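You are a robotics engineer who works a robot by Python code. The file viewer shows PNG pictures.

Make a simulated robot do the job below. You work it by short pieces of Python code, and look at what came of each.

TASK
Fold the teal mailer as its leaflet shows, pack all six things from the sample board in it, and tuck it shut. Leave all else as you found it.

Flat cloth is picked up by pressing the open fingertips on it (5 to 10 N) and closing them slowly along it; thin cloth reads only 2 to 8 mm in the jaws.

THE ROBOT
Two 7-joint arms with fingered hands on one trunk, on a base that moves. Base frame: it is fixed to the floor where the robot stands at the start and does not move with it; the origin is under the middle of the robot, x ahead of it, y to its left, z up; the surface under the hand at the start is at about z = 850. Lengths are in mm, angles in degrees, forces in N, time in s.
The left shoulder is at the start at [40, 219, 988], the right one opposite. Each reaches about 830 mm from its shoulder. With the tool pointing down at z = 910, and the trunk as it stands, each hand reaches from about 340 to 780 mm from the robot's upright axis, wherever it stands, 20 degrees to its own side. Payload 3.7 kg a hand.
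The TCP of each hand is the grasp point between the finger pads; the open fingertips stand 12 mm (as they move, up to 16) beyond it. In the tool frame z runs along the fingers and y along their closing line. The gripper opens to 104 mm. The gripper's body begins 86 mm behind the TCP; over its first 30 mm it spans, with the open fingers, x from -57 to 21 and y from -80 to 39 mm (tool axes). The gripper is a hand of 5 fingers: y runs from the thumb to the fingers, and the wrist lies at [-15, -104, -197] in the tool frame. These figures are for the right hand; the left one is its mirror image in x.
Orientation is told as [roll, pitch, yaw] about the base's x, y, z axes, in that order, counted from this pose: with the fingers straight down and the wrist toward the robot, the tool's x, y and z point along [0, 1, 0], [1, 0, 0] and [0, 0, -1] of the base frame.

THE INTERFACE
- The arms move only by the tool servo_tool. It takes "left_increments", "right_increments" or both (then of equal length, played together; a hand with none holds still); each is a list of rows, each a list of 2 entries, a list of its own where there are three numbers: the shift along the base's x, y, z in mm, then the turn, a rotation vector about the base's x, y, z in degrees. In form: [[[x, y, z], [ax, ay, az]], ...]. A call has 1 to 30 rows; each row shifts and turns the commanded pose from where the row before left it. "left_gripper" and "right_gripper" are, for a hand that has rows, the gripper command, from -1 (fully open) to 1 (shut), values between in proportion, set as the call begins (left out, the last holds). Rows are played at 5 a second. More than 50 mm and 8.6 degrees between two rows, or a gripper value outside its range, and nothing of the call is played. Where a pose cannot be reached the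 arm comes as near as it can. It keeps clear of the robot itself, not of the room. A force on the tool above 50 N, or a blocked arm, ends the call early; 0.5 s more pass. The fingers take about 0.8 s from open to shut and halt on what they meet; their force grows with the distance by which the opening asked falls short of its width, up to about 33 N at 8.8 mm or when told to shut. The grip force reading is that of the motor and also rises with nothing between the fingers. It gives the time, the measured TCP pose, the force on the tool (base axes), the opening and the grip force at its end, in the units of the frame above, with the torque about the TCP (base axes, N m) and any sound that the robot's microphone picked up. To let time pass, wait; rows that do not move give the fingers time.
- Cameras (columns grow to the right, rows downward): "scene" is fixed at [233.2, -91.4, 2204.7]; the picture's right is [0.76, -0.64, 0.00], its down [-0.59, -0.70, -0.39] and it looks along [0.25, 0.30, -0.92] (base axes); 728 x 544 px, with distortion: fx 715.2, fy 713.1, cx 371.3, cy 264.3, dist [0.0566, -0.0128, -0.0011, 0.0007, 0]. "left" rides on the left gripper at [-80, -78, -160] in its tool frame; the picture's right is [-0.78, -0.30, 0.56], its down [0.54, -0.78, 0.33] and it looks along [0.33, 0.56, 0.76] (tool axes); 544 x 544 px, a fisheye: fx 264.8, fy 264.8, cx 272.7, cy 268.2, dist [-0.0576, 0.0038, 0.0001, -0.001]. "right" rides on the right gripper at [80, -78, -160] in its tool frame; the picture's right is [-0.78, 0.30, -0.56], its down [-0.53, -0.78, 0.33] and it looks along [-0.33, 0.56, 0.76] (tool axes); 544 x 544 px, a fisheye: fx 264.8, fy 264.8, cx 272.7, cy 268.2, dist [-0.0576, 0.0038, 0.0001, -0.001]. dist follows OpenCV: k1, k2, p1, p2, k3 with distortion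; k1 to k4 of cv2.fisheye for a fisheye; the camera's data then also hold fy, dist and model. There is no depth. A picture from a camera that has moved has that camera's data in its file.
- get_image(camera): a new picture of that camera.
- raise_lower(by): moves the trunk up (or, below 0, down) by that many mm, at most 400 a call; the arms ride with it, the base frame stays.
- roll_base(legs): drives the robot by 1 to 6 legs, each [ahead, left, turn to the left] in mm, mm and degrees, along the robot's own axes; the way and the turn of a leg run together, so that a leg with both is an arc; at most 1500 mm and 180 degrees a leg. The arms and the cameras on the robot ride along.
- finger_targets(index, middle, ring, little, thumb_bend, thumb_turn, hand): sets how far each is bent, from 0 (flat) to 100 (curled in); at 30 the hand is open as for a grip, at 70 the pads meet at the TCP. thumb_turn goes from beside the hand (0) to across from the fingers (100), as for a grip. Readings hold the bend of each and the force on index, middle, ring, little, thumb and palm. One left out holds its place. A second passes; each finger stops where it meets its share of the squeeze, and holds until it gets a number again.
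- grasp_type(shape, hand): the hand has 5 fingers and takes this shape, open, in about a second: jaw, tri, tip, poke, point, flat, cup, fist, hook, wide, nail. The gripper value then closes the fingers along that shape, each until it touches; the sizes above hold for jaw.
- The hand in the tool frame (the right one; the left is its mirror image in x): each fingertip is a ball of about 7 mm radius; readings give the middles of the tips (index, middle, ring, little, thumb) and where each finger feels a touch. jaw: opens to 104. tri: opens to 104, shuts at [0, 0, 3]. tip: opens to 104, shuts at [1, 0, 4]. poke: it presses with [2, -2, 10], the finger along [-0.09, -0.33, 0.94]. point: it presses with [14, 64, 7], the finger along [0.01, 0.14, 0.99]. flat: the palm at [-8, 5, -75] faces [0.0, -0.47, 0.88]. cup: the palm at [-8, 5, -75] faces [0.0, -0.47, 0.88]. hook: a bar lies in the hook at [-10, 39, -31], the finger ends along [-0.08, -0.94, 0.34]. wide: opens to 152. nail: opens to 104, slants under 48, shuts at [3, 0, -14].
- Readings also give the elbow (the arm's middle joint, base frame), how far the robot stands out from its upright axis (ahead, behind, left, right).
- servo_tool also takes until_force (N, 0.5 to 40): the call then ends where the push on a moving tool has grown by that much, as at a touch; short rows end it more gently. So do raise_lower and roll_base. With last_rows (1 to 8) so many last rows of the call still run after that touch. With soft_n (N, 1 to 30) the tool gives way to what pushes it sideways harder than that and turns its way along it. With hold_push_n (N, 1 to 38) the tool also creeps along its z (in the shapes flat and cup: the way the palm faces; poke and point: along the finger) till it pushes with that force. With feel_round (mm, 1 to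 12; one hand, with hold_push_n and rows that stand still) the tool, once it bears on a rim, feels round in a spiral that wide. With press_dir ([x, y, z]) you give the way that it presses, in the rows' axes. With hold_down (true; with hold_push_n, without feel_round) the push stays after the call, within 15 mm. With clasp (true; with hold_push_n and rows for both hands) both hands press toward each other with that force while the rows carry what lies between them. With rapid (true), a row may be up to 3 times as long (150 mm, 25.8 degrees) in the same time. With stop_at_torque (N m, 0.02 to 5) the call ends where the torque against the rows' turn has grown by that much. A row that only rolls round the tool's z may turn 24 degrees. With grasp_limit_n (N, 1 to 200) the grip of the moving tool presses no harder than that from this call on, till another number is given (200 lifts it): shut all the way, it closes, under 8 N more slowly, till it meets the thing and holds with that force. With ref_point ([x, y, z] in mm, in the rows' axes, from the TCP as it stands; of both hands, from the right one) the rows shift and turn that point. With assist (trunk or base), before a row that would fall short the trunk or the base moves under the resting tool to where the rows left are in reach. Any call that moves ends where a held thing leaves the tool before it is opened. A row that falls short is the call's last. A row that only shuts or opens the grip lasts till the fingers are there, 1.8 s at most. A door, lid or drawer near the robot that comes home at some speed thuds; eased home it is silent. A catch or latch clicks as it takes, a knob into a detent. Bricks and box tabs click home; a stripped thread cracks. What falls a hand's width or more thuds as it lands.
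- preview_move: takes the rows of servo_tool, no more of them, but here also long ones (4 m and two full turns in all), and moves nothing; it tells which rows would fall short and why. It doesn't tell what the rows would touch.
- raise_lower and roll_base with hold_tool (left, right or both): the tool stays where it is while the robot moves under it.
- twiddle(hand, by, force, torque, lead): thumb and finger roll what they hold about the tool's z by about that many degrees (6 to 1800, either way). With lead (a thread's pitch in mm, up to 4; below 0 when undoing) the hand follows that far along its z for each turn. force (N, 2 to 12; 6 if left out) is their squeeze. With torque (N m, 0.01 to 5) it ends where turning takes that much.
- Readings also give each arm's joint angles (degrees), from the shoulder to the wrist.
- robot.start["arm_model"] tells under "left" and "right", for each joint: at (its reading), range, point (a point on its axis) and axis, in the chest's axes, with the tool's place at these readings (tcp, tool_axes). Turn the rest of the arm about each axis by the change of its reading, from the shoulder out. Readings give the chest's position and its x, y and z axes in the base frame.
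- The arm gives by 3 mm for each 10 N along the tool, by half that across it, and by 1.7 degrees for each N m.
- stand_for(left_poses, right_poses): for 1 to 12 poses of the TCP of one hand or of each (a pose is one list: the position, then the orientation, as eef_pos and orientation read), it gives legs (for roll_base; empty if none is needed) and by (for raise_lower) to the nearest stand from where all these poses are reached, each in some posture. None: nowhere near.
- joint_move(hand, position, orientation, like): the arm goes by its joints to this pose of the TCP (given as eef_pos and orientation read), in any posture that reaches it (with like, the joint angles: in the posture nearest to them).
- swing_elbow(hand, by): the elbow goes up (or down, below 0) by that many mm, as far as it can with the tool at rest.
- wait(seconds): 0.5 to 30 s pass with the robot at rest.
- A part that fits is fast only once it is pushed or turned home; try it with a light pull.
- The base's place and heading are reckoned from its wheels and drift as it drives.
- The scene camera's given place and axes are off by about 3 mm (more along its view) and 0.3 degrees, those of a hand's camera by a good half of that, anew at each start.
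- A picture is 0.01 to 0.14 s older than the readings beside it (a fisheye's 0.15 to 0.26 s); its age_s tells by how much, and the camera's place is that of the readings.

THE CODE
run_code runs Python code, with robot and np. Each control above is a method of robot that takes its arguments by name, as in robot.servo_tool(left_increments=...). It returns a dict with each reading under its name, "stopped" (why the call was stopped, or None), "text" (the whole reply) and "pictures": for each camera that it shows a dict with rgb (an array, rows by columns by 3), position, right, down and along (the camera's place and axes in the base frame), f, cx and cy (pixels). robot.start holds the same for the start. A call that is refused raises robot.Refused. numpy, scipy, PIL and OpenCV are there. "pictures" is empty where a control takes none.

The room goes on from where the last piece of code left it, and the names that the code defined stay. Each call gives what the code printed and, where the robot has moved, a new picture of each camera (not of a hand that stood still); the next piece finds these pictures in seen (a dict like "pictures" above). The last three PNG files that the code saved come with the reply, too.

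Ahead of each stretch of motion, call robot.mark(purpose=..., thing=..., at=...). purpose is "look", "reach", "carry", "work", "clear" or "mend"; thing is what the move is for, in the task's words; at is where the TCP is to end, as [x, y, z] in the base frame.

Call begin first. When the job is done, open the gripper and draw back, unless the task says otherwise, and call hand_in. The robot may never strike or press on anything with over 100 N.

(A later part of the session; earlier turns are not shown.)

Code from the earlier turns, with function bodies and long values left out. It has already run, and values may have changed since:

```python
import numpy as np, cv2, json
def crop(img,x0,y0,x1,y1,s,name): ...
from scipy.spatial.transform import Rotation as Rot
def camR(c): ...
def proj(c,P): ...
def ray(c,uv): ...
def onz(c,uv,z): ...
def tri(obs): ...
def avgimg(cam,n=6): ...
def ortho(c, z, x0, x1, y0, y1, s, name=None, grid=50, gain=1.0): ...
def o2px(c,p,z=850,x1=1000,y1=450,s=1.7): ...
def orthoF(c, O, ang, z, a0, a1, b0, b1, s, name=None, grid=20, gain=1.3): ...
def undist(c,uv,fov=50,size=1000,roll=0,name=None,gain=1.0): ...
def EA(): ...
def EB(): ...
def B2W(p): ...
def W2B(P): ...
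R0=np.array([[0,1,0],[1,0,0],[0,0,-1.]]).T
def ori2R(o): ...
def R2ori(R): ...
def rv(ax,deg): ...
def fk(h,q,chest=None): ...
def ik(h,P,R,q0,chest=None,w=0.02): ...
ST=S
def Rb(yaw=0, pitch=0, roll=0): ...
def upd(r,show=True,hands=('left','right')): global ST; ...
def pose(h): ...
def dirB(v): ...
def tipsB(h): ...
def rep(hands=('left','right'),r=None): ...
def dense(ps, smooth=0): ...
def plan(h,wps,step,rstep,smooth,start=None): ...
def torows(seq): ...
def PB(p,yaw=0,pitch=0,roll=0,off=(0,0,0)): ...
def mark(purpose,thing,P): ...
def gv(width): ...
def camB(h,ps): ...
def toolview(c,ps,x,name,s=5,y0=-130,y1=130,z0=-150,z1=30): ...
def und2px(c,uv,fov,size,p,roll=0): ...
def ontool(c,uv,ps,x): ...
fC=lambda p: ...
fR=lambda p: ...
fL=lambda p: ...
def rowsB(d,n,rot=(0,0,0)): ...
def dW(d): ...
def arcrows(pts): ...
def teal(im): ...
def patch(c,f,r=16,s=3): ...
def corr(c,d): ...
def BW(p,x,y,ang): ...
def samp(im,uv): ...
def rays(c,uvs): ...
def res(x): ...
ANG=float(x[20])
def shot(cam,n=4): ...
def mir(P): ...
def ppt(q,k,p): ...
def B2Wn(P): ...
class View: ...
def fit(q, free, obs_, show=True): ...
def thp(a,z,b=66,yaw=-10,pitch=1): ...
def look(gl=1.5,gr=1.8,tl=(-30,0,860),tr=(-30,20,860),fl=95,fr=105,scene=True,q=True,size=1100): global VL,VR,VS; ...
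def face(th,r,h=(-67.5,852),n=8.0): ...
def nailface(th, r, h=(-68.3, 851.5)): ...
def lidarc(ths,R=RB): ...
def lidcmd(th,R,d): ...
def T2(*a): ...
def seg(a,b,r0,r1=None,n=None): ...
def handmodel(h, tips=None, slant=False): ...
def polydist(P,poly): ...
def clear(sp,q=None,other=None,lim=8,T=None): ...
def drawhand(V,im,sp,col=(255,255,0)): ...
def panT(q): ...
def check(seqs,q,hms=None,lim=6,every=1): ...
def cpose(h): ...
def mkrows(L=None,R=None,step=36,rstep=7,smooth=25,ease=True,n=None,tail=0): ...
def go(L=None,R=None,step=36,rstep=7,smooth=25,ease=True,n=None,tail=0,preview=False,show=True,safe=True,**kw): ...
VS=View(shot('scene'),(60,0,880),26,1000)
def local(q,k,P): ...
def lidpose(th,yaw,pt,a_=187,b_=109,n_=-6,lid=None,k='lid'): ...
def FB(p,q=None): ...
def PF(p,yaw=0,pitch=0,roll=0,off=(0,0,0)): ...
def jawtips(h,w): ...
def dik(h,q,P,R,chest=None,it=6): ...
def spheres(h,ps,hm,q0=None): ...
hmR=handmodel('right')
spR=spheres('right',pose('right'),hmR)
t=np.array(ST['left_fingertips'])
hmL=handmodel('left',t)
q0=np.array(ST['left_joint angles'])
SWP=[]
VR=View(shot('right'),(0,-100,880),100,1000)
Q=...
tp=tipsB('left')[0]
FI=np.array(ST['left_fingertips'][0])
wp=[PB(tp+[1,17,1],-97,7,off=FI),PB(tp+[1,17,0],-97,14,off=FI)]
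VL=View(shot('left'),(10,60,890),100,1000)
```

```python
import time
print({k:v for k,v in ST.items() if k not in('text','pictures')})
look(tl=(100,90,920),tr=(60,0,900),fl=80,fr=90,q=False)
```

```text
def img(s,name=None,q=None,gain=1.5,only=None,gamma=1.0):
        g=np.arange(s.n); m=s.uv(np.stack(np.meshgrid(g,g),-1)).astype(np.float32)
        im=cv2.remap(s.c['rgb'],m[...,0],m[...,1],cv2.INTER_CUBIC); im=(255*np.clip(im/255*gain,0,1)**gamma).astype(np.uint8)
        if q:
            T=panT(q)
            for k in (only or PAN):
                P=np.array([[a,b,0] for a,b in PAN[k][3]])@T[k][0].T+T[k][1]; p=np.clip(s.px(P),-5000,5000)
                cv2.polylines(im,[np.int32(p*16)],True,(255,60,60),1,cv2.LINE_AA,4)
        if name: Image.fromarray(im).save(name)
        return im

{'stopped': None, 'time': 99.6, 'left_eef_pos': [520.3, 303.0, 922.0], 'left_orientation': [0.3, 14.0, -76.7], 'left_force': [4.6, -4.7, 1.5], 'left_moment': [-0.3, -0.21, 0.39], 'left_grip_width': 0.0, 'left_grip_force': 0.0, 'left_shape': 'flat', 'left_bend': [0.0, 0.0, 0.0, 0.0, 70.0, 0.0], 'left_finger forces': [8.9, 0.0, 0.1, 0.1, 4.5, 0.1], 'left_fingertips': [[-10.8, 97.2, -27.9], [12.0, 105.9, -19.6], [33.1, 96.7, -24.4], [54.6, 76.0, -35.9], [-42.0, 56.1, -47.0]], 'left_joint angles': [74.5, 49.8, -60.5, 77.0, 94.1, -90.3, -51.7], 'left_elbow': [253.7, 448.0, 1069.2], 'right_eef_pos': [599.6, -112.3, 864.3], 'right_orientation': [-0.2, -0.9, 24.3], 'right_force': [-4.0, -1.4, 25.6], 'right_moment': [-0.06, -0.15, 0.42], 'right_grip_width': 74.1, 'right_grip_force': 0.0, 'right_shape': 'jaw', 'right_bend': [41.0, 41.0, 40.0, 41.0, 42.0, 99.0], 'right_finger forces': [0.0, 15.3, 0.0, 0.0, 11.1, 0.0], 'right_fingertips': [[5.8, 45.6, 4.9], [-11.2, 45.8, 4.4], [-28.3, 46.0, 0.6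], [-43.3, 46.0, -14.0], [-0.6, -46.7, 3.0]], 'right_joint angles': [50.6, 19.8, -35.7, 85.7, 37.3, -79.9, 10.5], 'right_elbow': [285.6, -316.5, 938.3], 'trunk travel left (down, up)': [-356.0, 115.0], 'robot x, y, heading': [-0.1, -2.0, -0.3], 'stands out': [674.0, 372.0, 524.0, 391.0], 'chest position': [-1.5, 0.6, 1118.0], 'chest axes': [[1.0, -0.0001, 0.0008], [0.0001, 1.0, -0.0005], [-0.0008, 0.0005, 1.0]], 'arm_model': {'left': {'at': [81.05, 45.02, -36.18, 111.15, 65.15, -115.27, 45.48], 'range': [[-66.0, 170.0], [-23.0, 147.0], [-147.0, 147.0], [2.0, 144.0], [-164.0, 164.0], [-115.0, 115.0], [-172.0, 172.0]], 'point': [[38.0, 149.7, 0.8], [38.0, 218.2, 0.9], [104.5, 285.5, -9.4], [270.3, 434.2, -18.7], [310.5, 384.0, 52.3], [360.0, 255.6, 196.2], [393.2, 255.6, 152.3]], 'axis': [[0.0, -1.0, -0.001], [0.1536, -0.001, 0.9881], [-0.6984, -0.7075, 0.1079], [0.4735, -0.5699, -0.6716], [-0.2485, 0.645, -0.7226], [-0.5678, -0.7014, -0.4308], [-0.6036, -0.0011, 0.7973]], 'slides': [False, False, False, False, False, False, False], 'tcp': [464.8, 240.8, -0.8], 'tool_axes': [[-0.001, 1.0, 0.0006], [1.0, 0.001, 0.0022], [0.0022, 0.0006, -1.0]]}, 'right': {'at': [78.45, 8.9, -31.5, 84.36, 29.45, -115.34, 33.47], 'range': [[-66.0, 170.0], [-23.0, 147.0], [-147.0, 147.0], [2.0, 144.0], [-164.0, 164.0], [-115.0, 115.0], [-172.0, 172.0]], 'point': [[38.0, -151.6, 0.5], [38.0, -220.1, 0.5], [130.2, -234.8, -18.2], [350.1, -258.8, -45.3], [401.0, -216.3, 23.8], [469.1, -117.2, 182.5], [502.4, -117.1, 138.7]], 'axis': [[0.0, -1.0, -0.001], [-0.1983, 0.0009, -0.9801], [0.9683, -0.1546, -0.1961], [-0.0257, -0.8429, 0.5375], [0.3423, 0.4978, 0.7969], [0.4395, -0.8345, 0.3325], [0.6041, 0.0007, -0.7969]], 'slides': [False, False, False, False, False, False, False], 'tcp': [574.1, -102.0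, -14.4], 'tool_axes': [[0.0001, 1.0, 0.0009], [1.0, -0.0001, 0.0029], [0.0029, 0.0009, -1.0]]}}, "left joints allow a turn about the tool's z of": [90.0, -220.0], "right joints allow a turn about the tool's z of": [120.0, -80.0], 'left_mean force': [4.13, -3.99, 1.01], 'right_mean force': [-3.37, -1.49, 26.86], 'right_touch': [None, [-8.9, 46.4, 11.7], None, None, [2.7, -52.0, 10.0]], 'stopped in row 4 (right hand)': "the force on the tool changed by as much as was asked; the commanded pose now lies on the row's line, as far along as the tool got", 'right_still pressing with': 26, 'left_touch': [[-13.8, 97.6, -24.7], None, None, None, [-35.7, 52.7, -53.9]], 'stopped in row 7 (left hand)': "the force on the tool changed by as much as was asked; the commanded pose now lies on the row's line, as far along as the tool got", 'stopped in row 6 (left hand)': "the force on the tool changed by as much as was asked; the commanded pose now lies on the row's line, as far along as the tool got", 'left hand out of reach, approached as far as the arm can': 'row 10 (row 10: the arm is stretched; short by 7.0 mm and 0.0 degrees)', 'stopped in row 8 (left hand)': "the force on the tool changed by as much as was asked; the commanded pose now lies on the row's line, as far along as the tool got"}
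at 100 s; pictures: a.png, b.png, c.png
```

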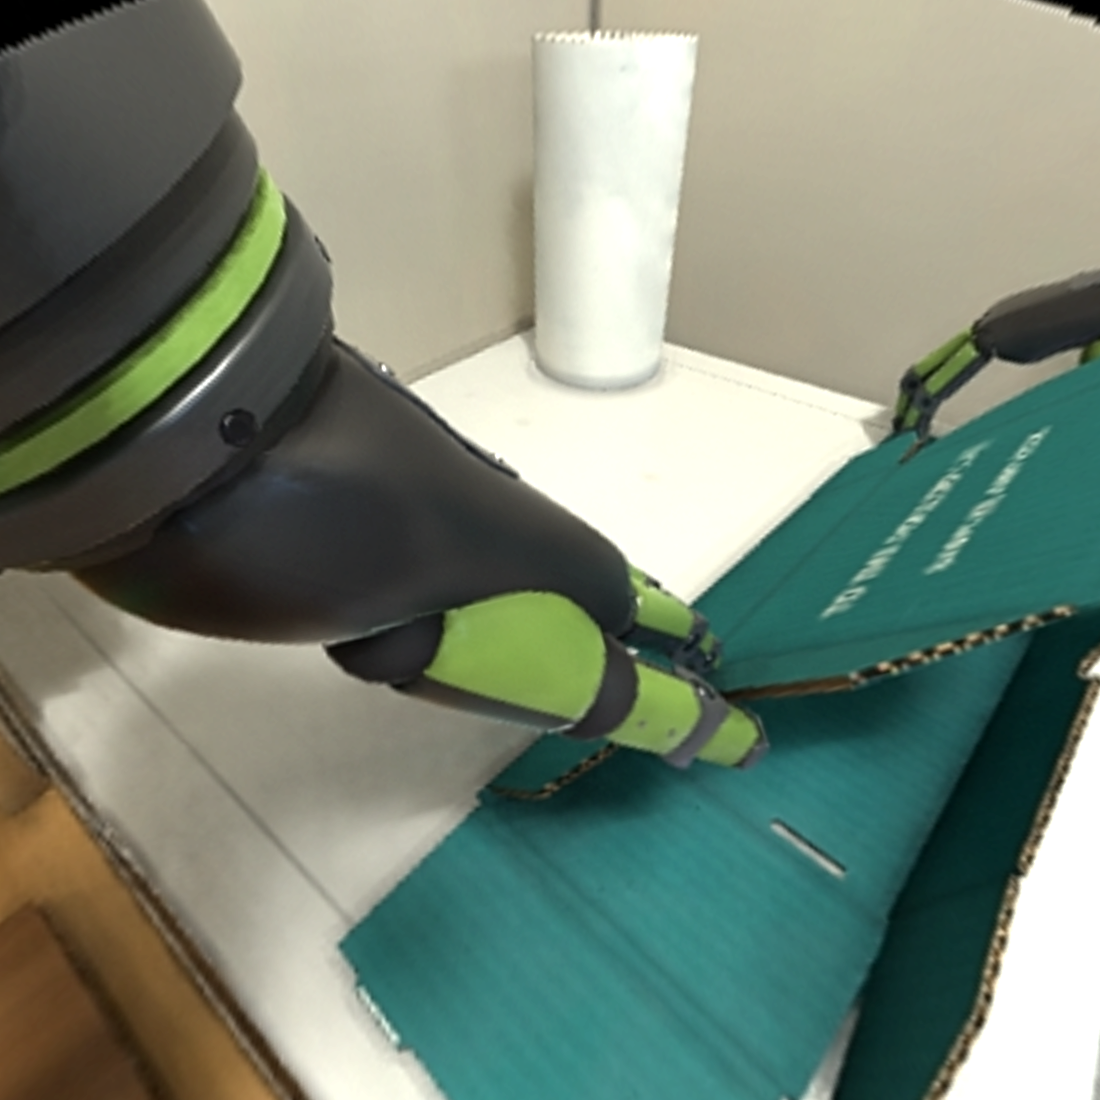

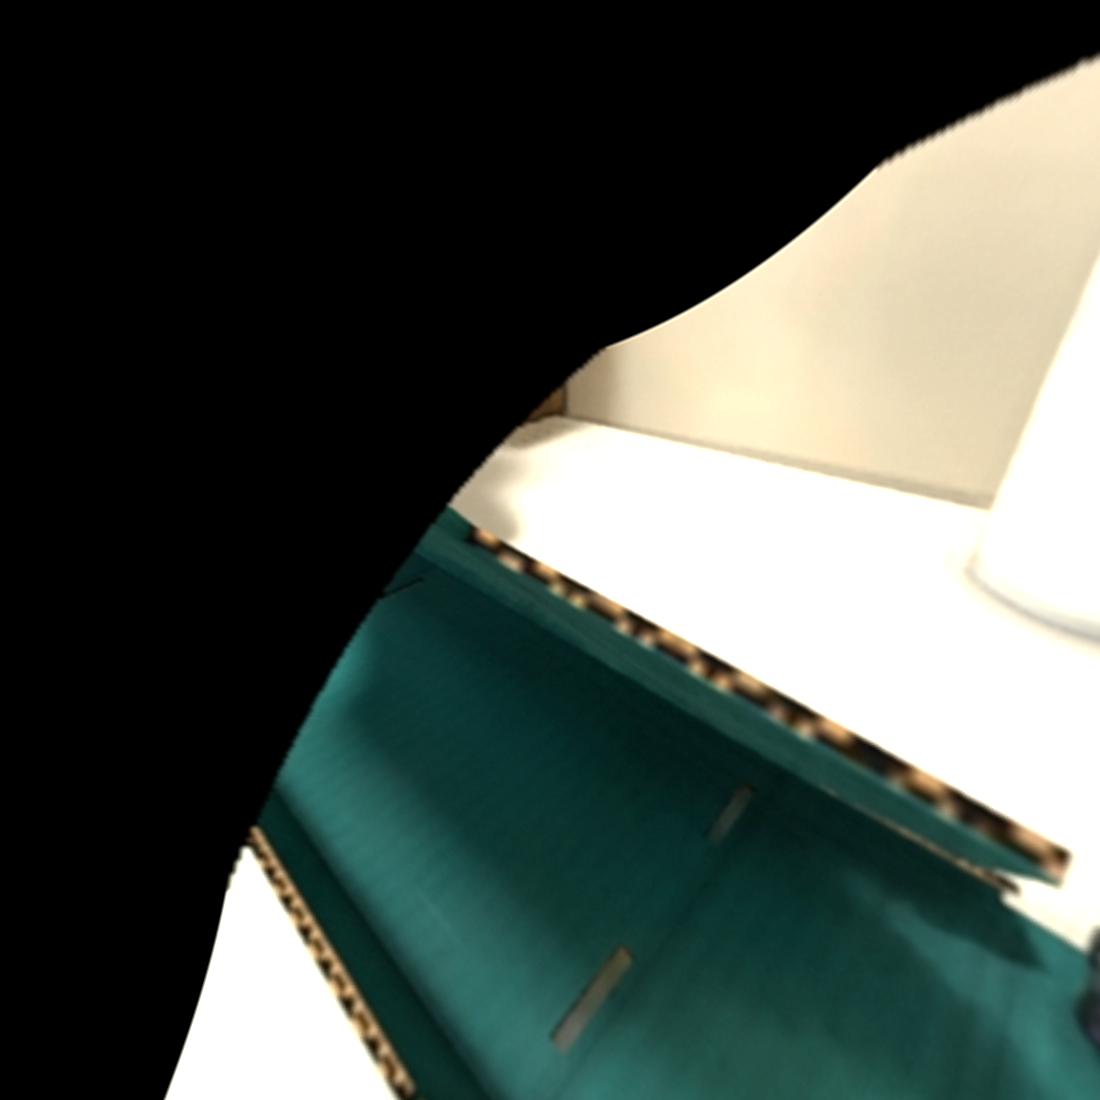

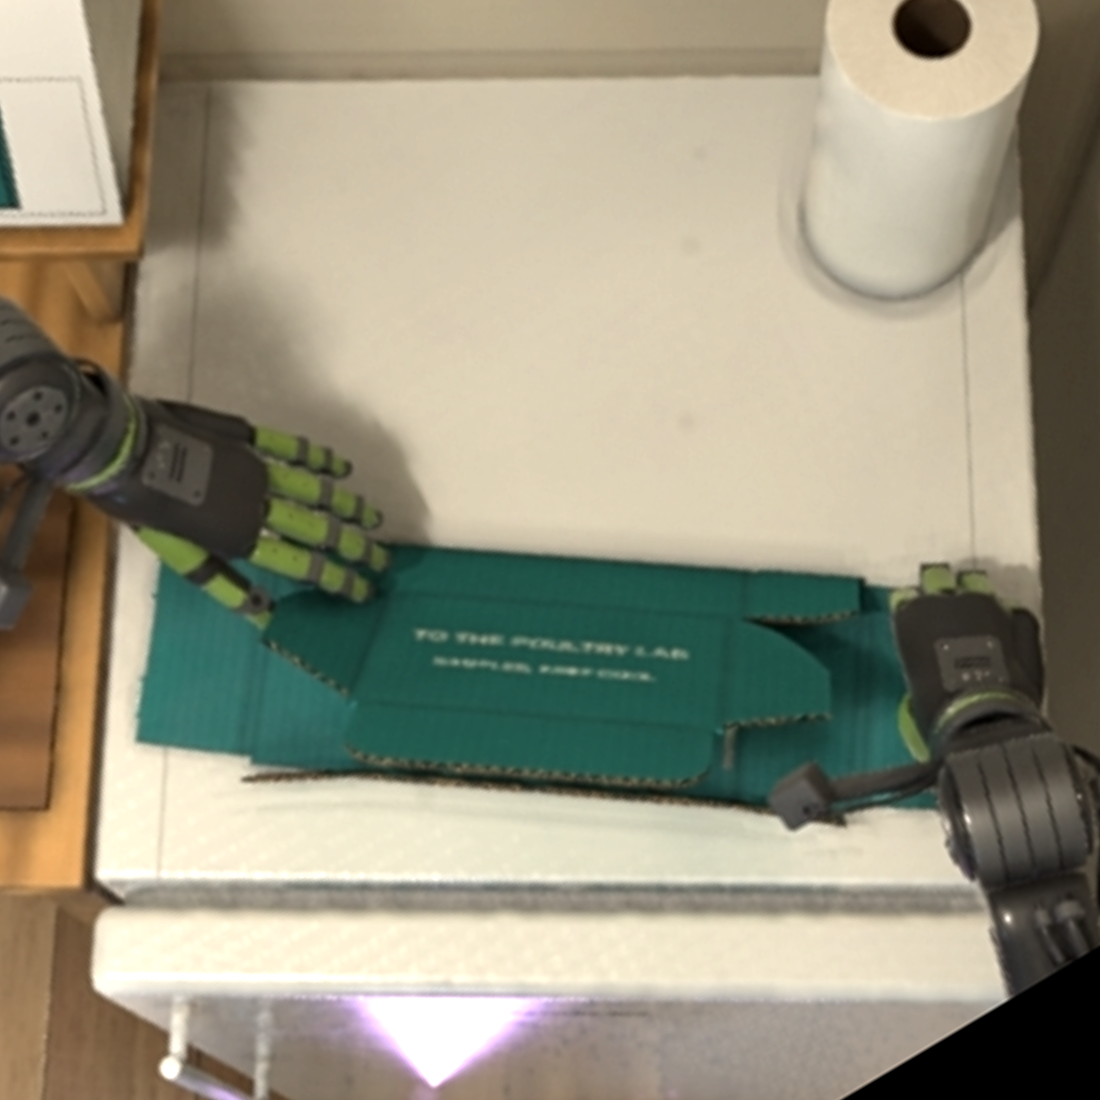

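```python
obs=[(VS,(137,740),'inL',(-63.5,241.5,1.5)),(VS,(252,762),'sideL',(-69,172,1.5)),(VS,(862,578),'ebR',(71.5,-164.5)),(VS,(722,727),'lid',(268.5,-96)),(VS,(352,700),'lid',(268.5,96)),(VS,(830,716),'wingR',(243.5,-152.5)),(VS,(268,645),'wingL',(243.5,152.5)),(VS,(745,620),'lid',(133.5,-96)),(VS,(385,592),'lid',(133.5,96)),
(VL,(340,945),'inL',(63.5,241.5,1.5)),(VL,(1068,610),'wingL',(243.5,152.5)),(VL,(860,680),'wingL',(195,152.5)),(VL,(548,793),'ebL',(116,169)),(VL,(492,790),'ebL',(73,168))]
Q2=fit(Q,['da','db','dyaw','back','lid','wingL','wingR','ebL'],obs)
VL.img('a.png',Q2);VS.img('c.png',Q2,gain=1.4)
P,R=pose('left')
for i,nm in enumerate(['index','middle','ring','little','thumb']):
    t=tipsB('left')[i]; print(nm,t,'wing',local(Q2,'wingL',t),'lid',local(Q2,'lid',t),'back',local(Q2,'back',t))
for t in ST['left_touch']:
    if t: w=W2B(P+R@np.array(t)); print(w,local(Q2,'wingL',w))
```

```text
{'da': np.float64(-7.9), 'db': np.float64(-7.1), 'dyaw': np.float64(-1.0), 'back': np.float64(134.1), 'lid': np.float64(11.9), 'wingL': np.float64(-51.8), 'wingR': np.float64(-26.0), 'ebL': np.float64(-9.5)} res [ -2.7   9.4  -0.5   7.3  -3.7  -5.3  -5.6  16.6  -7.   21.9  -0.4   0.    3.4  13.4  -3.9  -3.4  -0.6   6.   11.5  -7.7   4.9  18.2 -21.5  18.2  -0.5  -4.2
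  -1.5  -3.6]
index [ 19.9 107.4 925.5] wing [147.6 126.5   0.1] lid [147.6 114.9 -23.9] back [152.2 114.9 -20.5]
middle [ 41.8  98.4 915.5] wing [123.6 124.4  -9.2] lid [123.6 106.3 -28. ] back [129.6 106.3 -29.4]
ring [ 63.6 103.7 922.4] wing [109.5 142.  -15.8] lid [109.5 112.  -45.9] back [119.5 112.  -49.9]
little [ 86.9 118.5 938.7] wing [ 99.6 172.1 -20.2] lid [ 99.6 127.2 -72.3] back [115.2 127.2 -77.7]
thumb [ -7.3 145.9 953.8] wing [186.5 156.3  25.1] lid [186.5 153.  -31.9] back [191.9 153.  -20.3]
[ 16.9 108.1 922.3] [148.2 123.5   3.3]
[ -0.9 146.8 961.4] [185.4 164.7  19.8]
at 100 s; pictures: a.png, c.png
```

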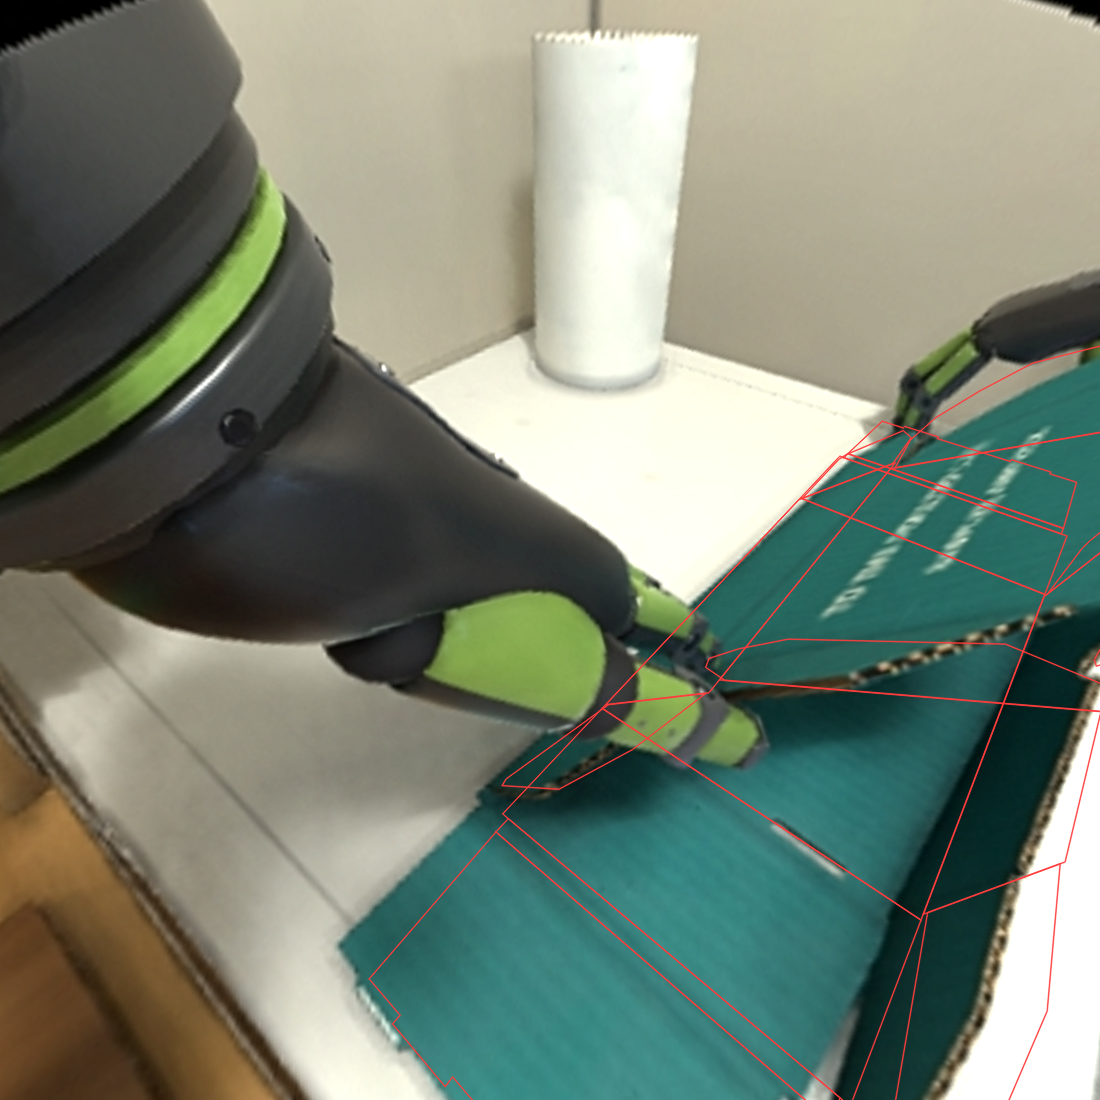

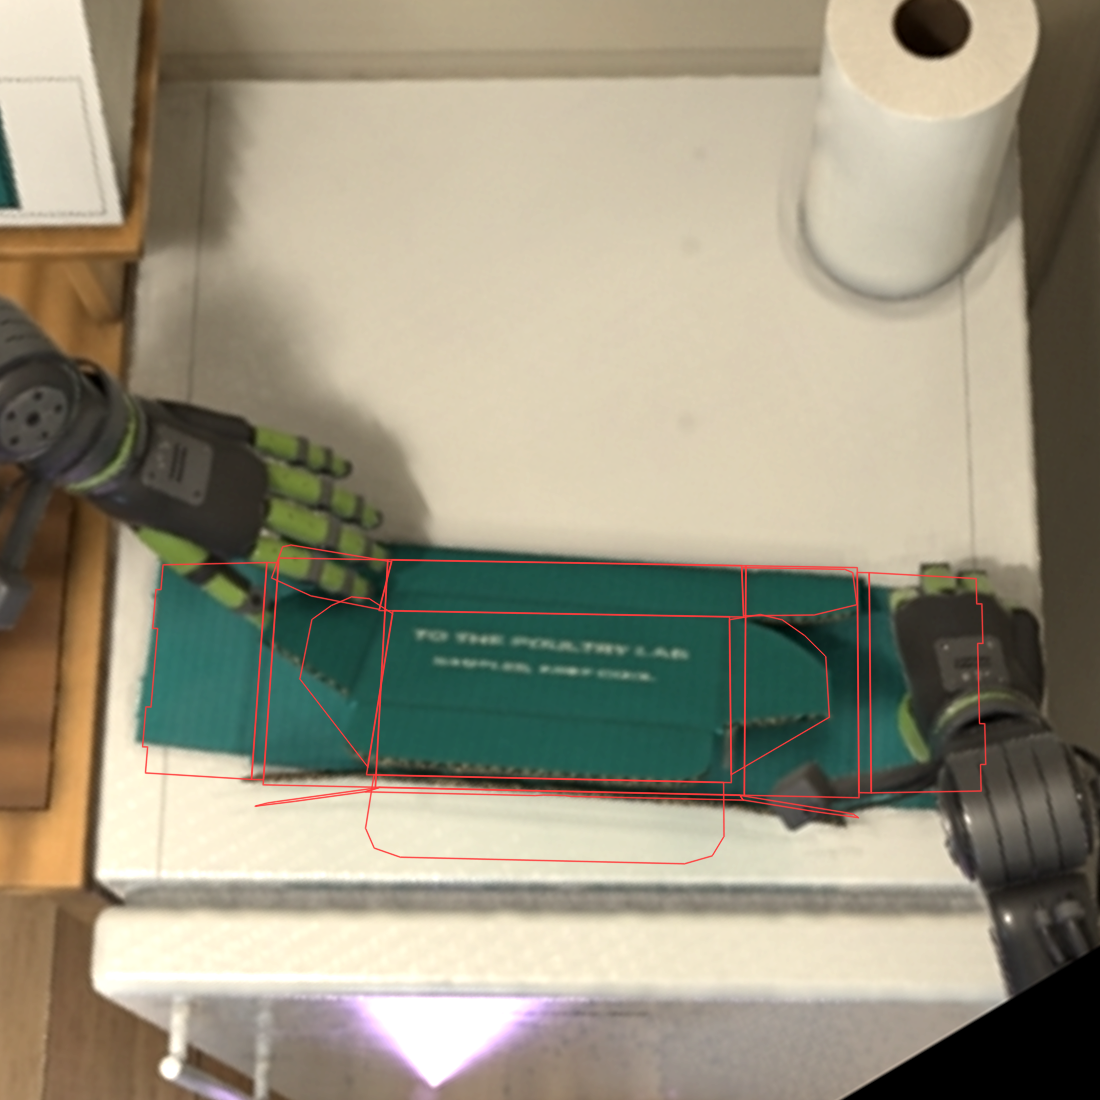

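```python
obs=[(VS,(137,740),'inL',(-63.5,241.5,1.5)),(VS,(252,762),'sideL',(-69,172,1.5)),(VS,(862,578),'ebR',(71.5,-164.5)),(VS,(722,727),'lid',(268.5,-96)),(VS,(352,700),'lid',(268.5,96)),(VS,(830,716),'wingR',(243.5,-152.5)),(VS,(268,645),'wingL',(243.5,152.5)),(VS,(745,620),'lid',(133.5,-96)),(VS,(385,592),'lid',(133.5,96)),
(VL,(340,945),'inL',(63.5,241.5,1.5)),(VL,(1068,610),'wingL',(262.5,96)),(VL,(860,680),'wingL',(243.5,152.5)),(VL,(548,793),'ebL',(116,169)),(VL,(492,790),'ebL',(73,168))]
Q2=fit(Q,['da','db','dyaw','back','lid','wingL','wingR','ebL'],obs)
VL.img('a.png',Q2);VS.img('c.png',Q2,gain=1.4)
P,R=pose('left')
for i,nm in enumerate(['index','middle','ring','little','thumb']):
    t=tipsB('left')[i]; print(nm,t,'wing',local(Q2,'wingL',t),'lid',local(Q2,'lid',t),'back',local(Q2,'back',t))
for t in ST['left_touch']:
    if t: w=W2B(P+R@np.array(t)); print(w,local(Q2,'wingL',w))
```

```text
{'da': np.float64(-2.1), 'db': np.float64(-5.1), 'dyaw': np.float64(-4.0), 'back': np.float64(135.5), 'lid': np.float64(-3.5), 'wingL': np.float64(-19.2), 'wingR': np.float64(-0.4), 'ebL': np.float64(1.7)} res [ 0.3  0.4  1.2 -0.5 -3.8 -3.6 -0.9  1.2 -0.4  1.7  0.1  0.  -1.7 -0.8 -4.6 -3.4  1.5  1.8 -3.6  0.3 -1.9 -3.4 -0.2 -1.4  1.3  1.  -1.3 -0.7]
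index [ 19.9 107.4 925.5] wing [160.8 116.9  -6.2] lid [160.8 113.7 -12.7] back [160.  113.7 -14.4]
middle [ 41.8  98.4 915.5] wing [138.3 113.2 -18.1] lid [138.3 106.3 -22.7] back [136.9 106.3 -23. ]
ring [ 63.6 103.7 922.4] wing [129.2 126.5 -35.2] lid [129.2 113.2 -43.3] back [126.5 113.2 -43. ]
little [ 86.9 118.5 938.7] wing [126.4 150.9 -55.7] lid [126.4 129.5 -70.7] back [122.1 129.5 -70.1]
thumb [ -7.3 145.9 953.8] wing [201.8 150.5   8.9] lid [201.8 150.3  -9.6] back [201.1 150.3 -13.7]
[ 16.9 108.1 922.3] [160.4 116.   -1.9]
[ -0.9 146.8 961.4] [203.2 155.    0.1]
at 100 s; pictures: a.png, c.png
```

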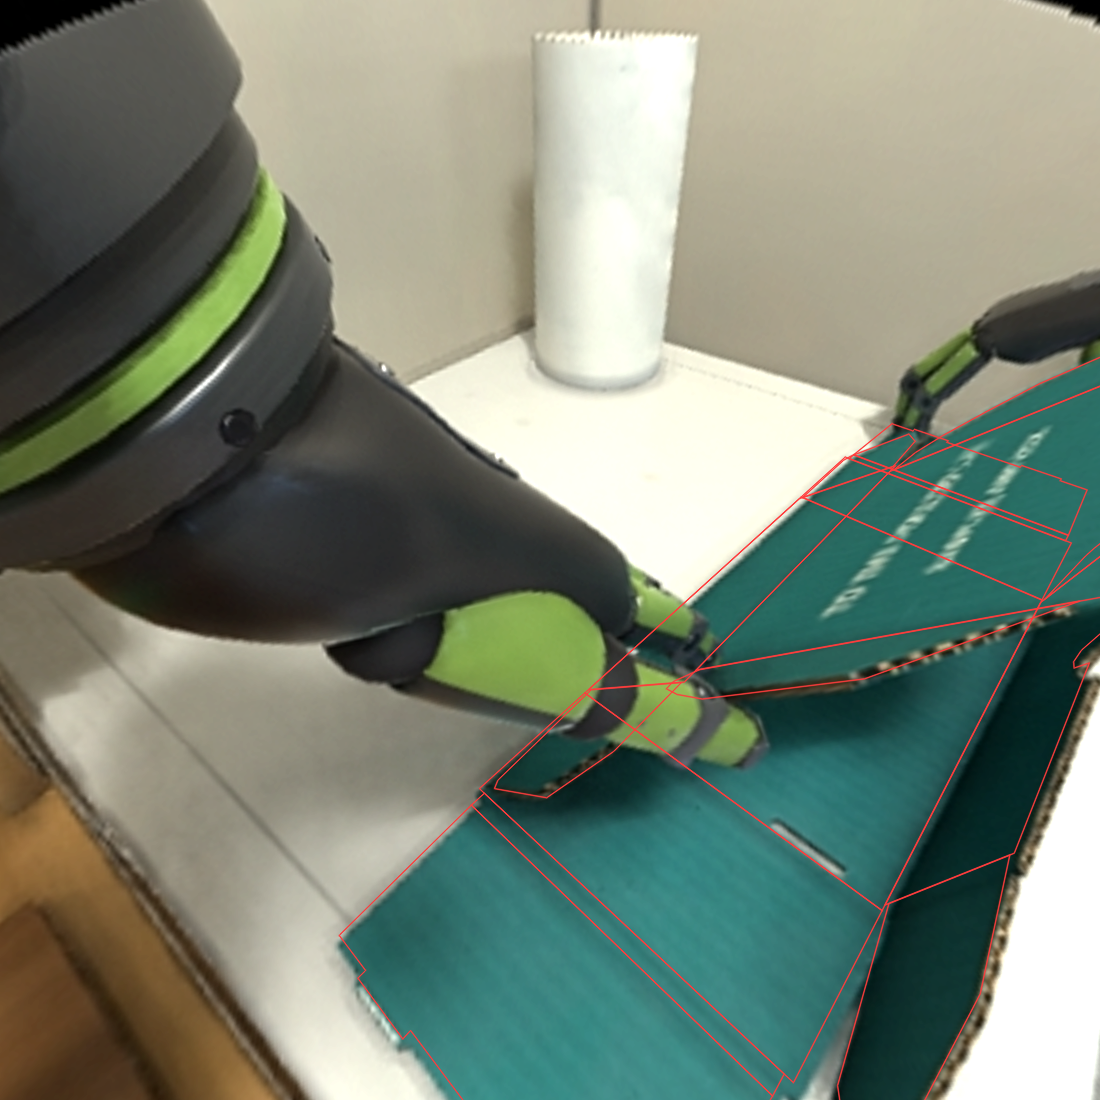

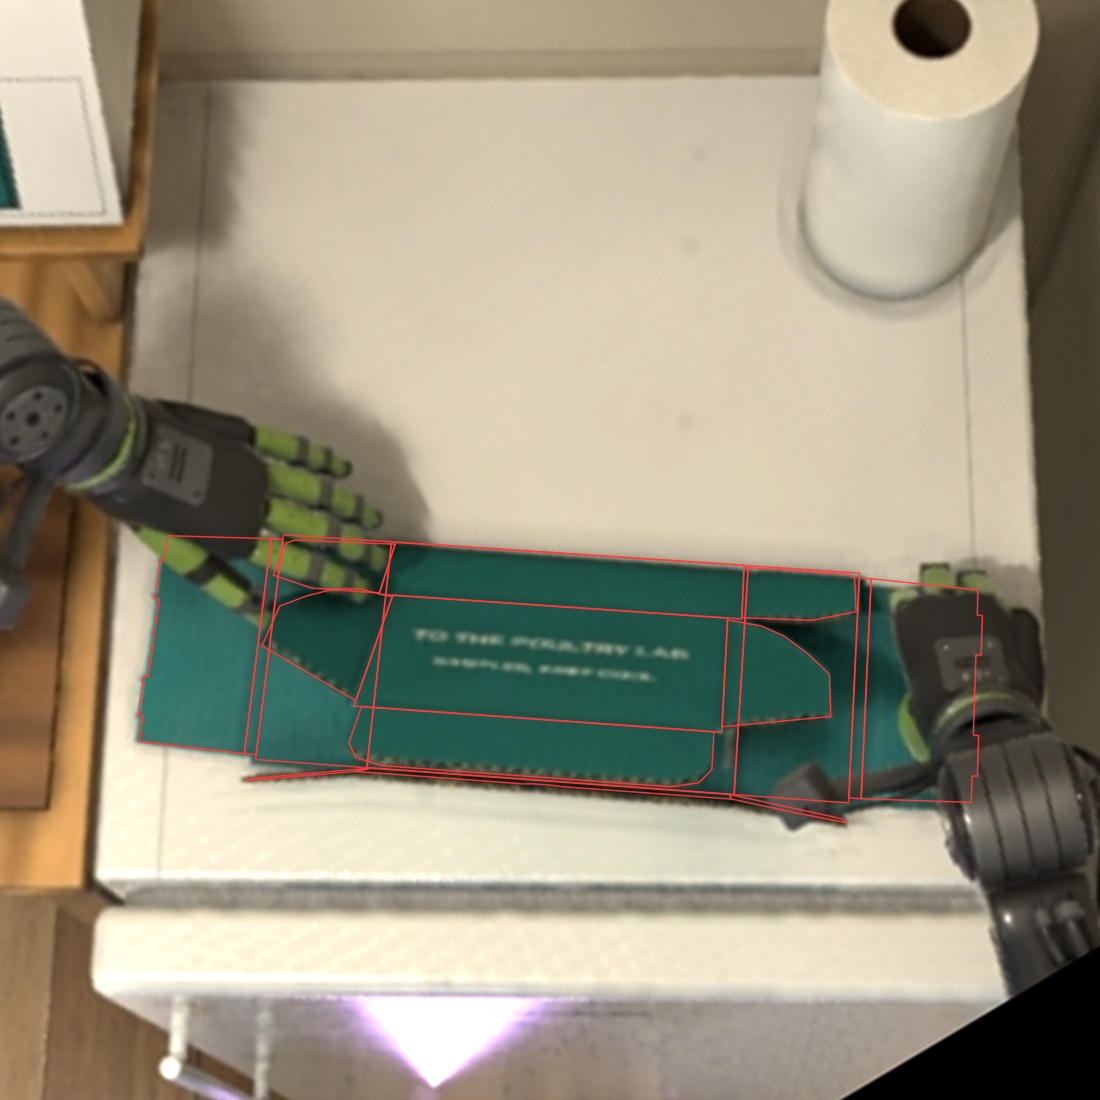

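```python
Q=Q2
P,R=pose('left'); tip=P+R@np.array(ST['left_fingertips'][0])
nB=-panT(Q)['back'][0][:,2]; nW=np.array(dW(nB))
R1=rv(nW,-23)@R; P1=tip+rv(nW,-23)@(P-tip)
s=go(L=[(P1,R1)],rstep=5,preview=True)
hmL=handmodel('left')
check(s,Q,{'left':hmL},lim=5,every=2)
th=W2B(P1+R1@np.array(ST['left_fingertips'][4])); print(local(Q,'lid',th))
print(Rot.from_matrix(rv([0,0,1],-ANG)@R1@R0.T).as_euler('xyz',degrees=True))
```

```text
6 rows; every row is in reach
1 left index/wingL:3 indextip/wingL:-2 thumb/wingL:1 thumbtip/wingL:0
3 left index/wingL:3 indextip/wingL:-2 thumbtip/wingL:2
5 left index/wingL:2 indextip/wingL:-2
6 left index/wingL:2 indextip/wingL:-2
[184.3 163.5 -10.6]
[   3.2   -1.8 -112.6]
at 100 s; pictures: scene
```

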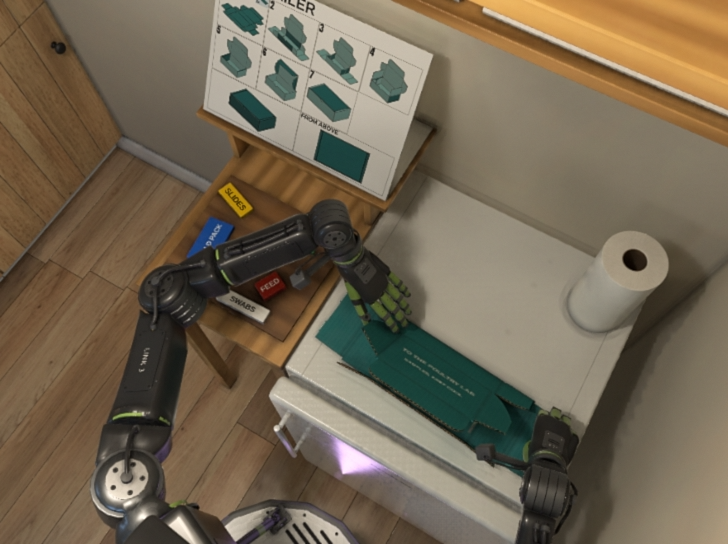

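```python
mark('mend','back wall of the mailer',P1)
r=go(L=[(P1,R1)],rstep=5,tail=1)
print(ST['left_touch'],ST['left_fingertips'])
look(tl=(60,90,920),tr=(30,0,900),fl=80,fr=90,q=True)
```

```text
t 101.5 stopped: None
   | left_touch: [[-22.1, 95.0, -14.3], -, -, -, -]
   | right_touch: [-, [-9.1, 46.9, 12.0], -, -, [3.8, -51.6, 10.5]]
   | left joints allow a turn about the tool's z of: [50.0, -250.0]
  left tcpB [ 68.9 195.5 893.2] rpyB [   2.9   -1.1 -112.8] F [1.4 0.  1.8] w 96.0 ff [2.1, 0.0, 0.0, 0.1, 0.0, 0.0] elbowB [-151.4  406.4 1048. ]
[[-22.1, 95.0, -14.3], None, None, None, None] [[-16.5, 88.1, -17.6], [12.0, 105.9, -19.6], [33.1, 96.7, -24.4], [54.6, 76.0, -35.9], [-41.9, 56.9, -47.5]]
at 102 s; pictures: scene, left, a.png, b.png, c.png
```

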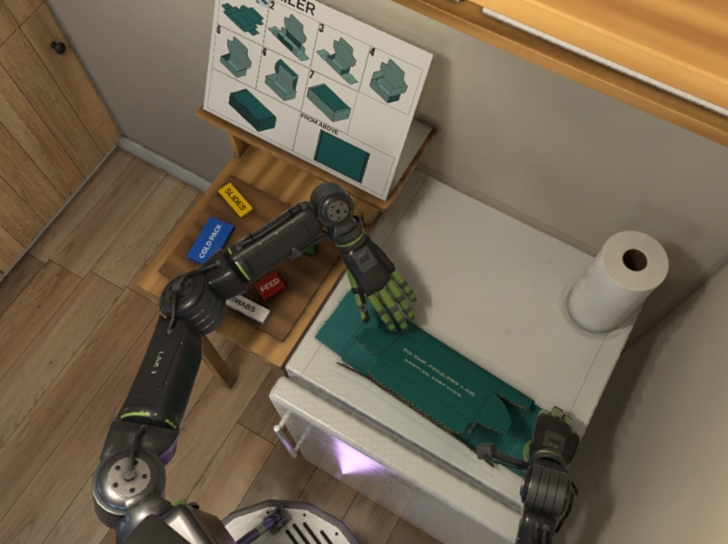

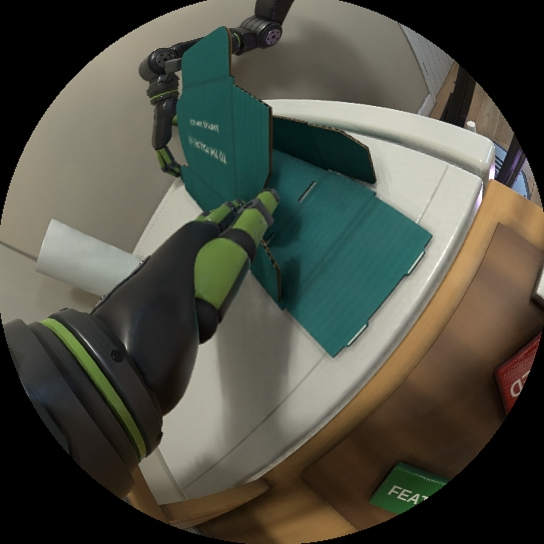

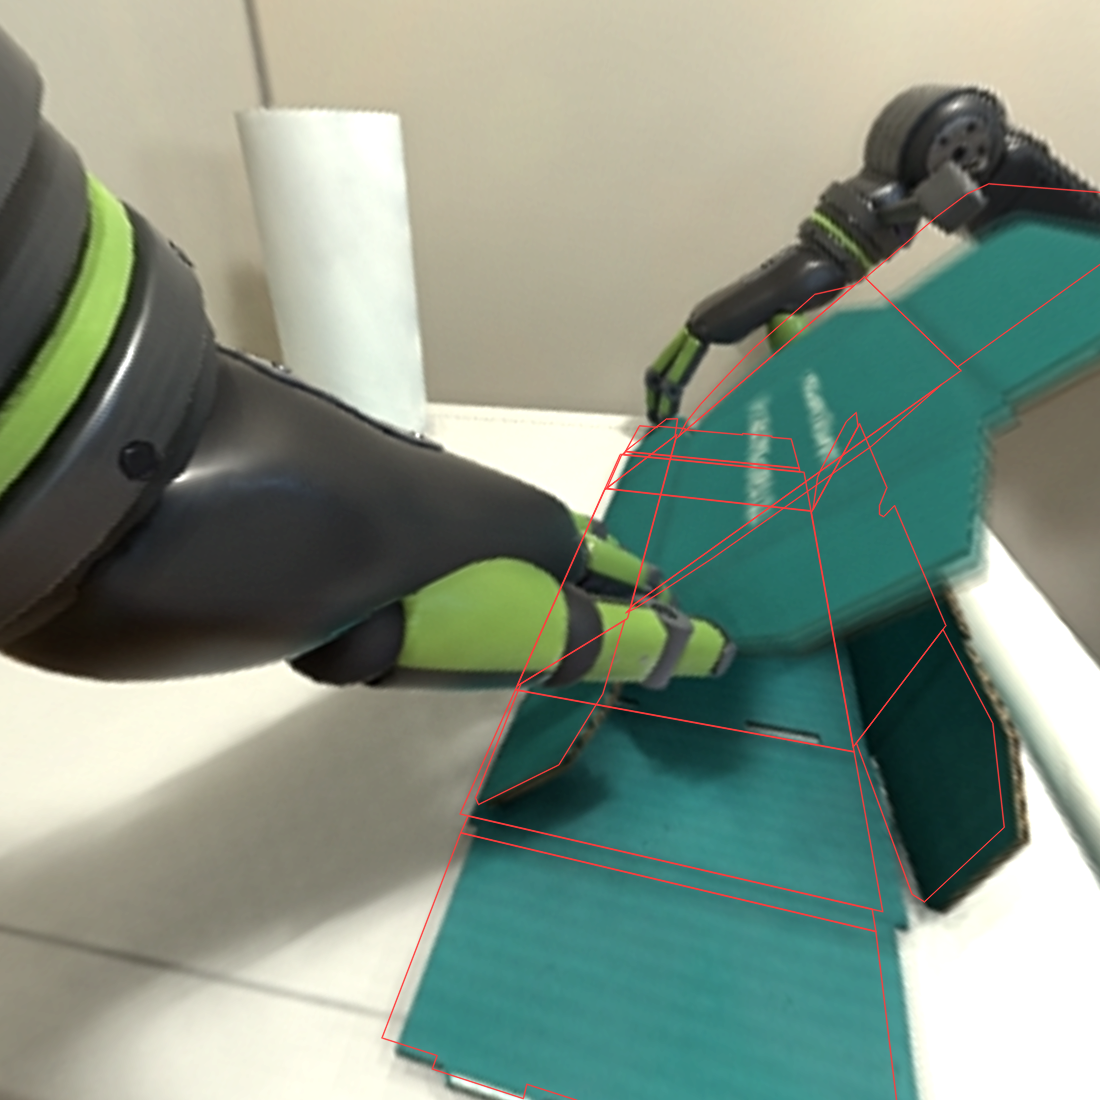

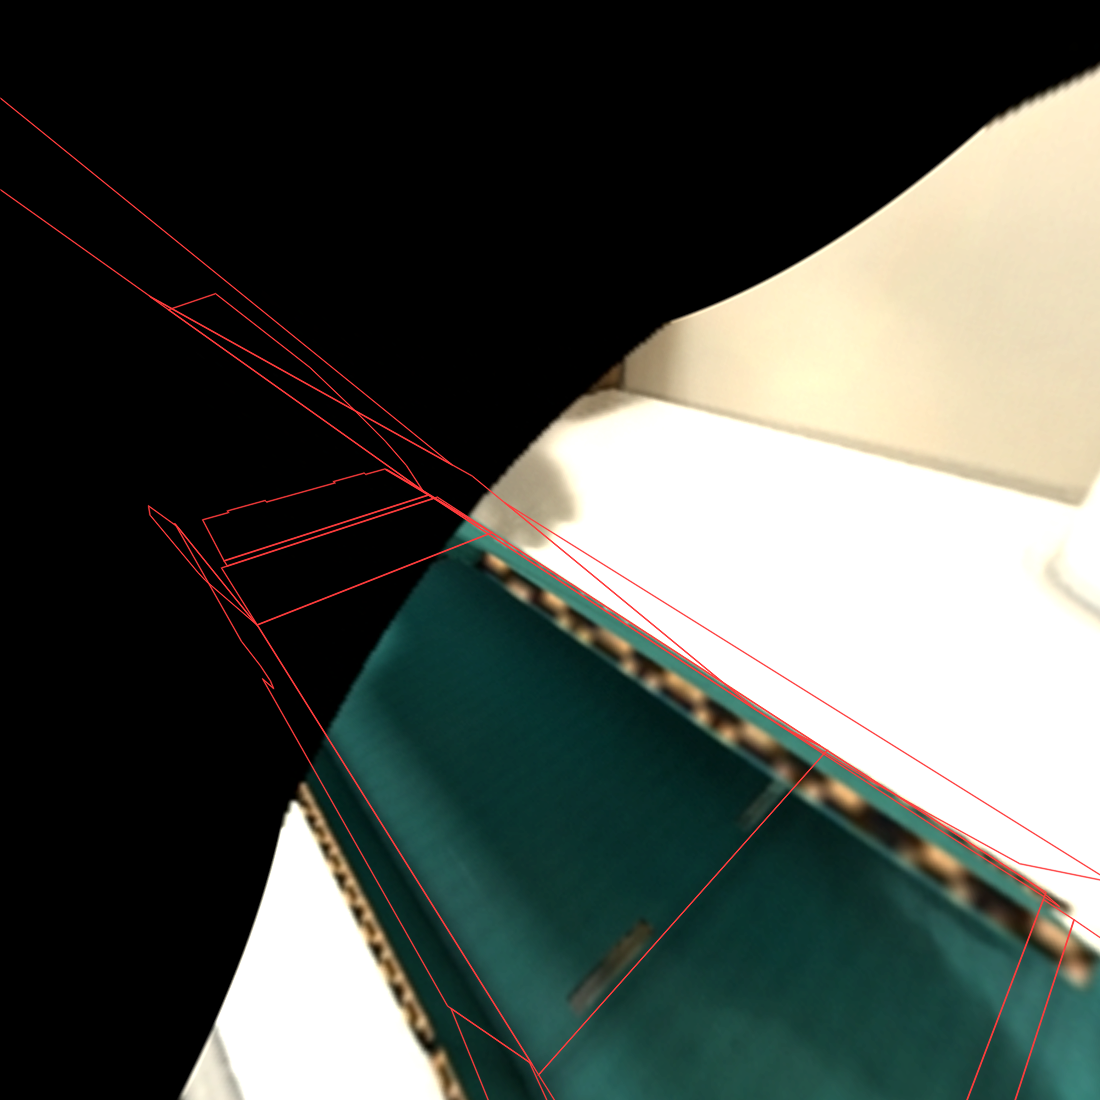

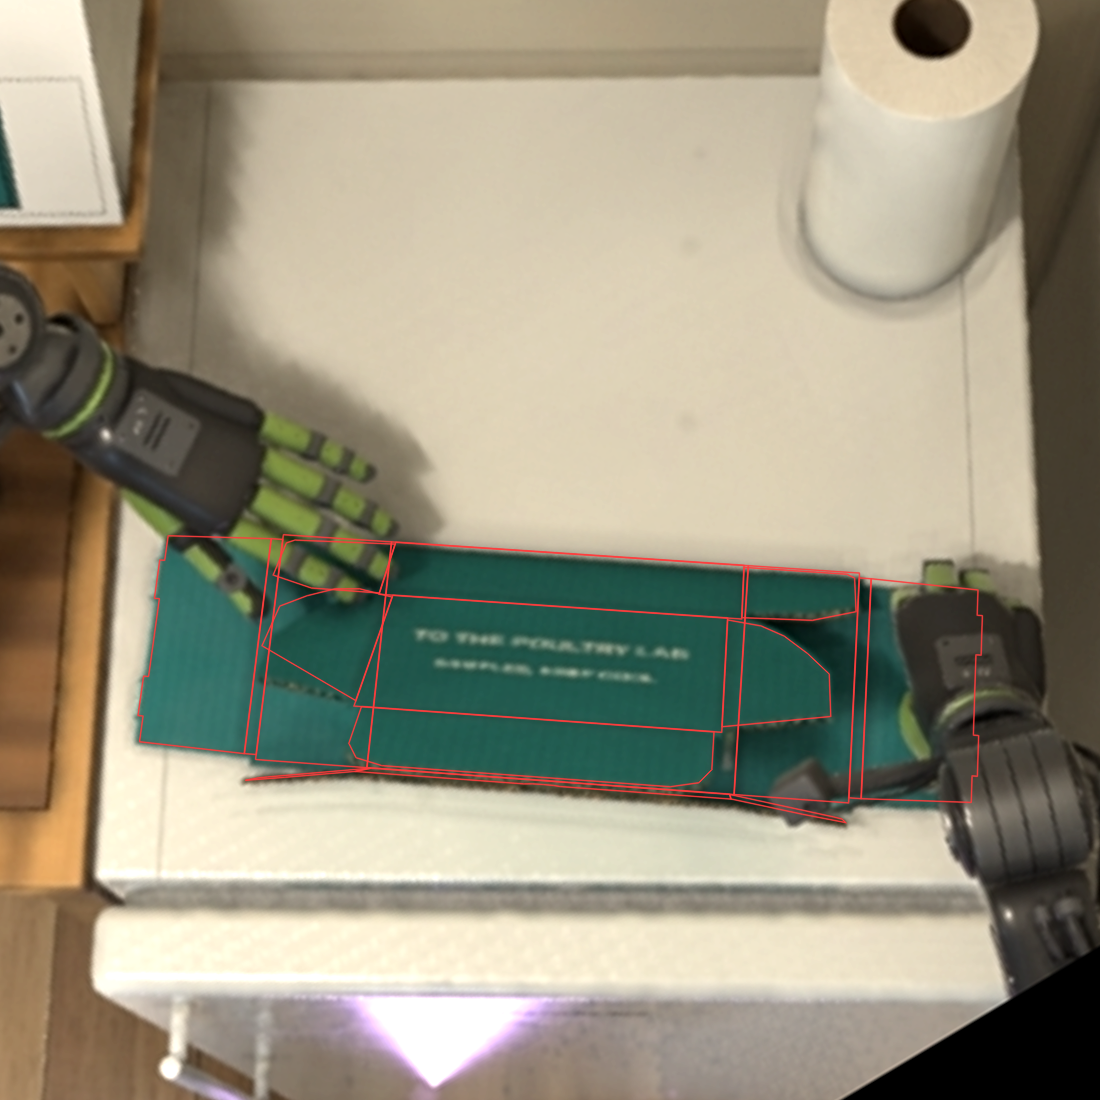

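```python
rep()
look(tl=(30,90,920),tr=(30,0,900),fl=90,fr=90,q=False)
```

```text
t 101.5 stopped: None
   | left_touch: [[-22.1, 95.0, -14.3], -, -, -, -]
   | right_touch: [-, [-9.1, 46.9, 12.0], -, -, [3.8, -51.6, 10.5]]
   | left joints allow a turn about the tool's z of: [50.0, -250.0]
  left tcpB [ 68.9 195.5 893.2] rpyB [   2.9   -1.1 -112.8] F [1.4 0.  1.8] w 96.0 ff [2.1, 0.0, 0.0, 0.1, 0.0, 0.0] elbowB [-151.4  406.4 1048. ]
  right tcpB [ -22.2 -212.7  865.3] rpyB [-0.2 -0.4  4.4] F [-1.2 -1.4 26. ] w 77.5 ff [0.1, 12.5, 0.0, 0.0, 13.8, 0.0] elbowB [-386.4 -295.2  940.4]
at 102 s; pictures: a.png, b.png, c.png
```

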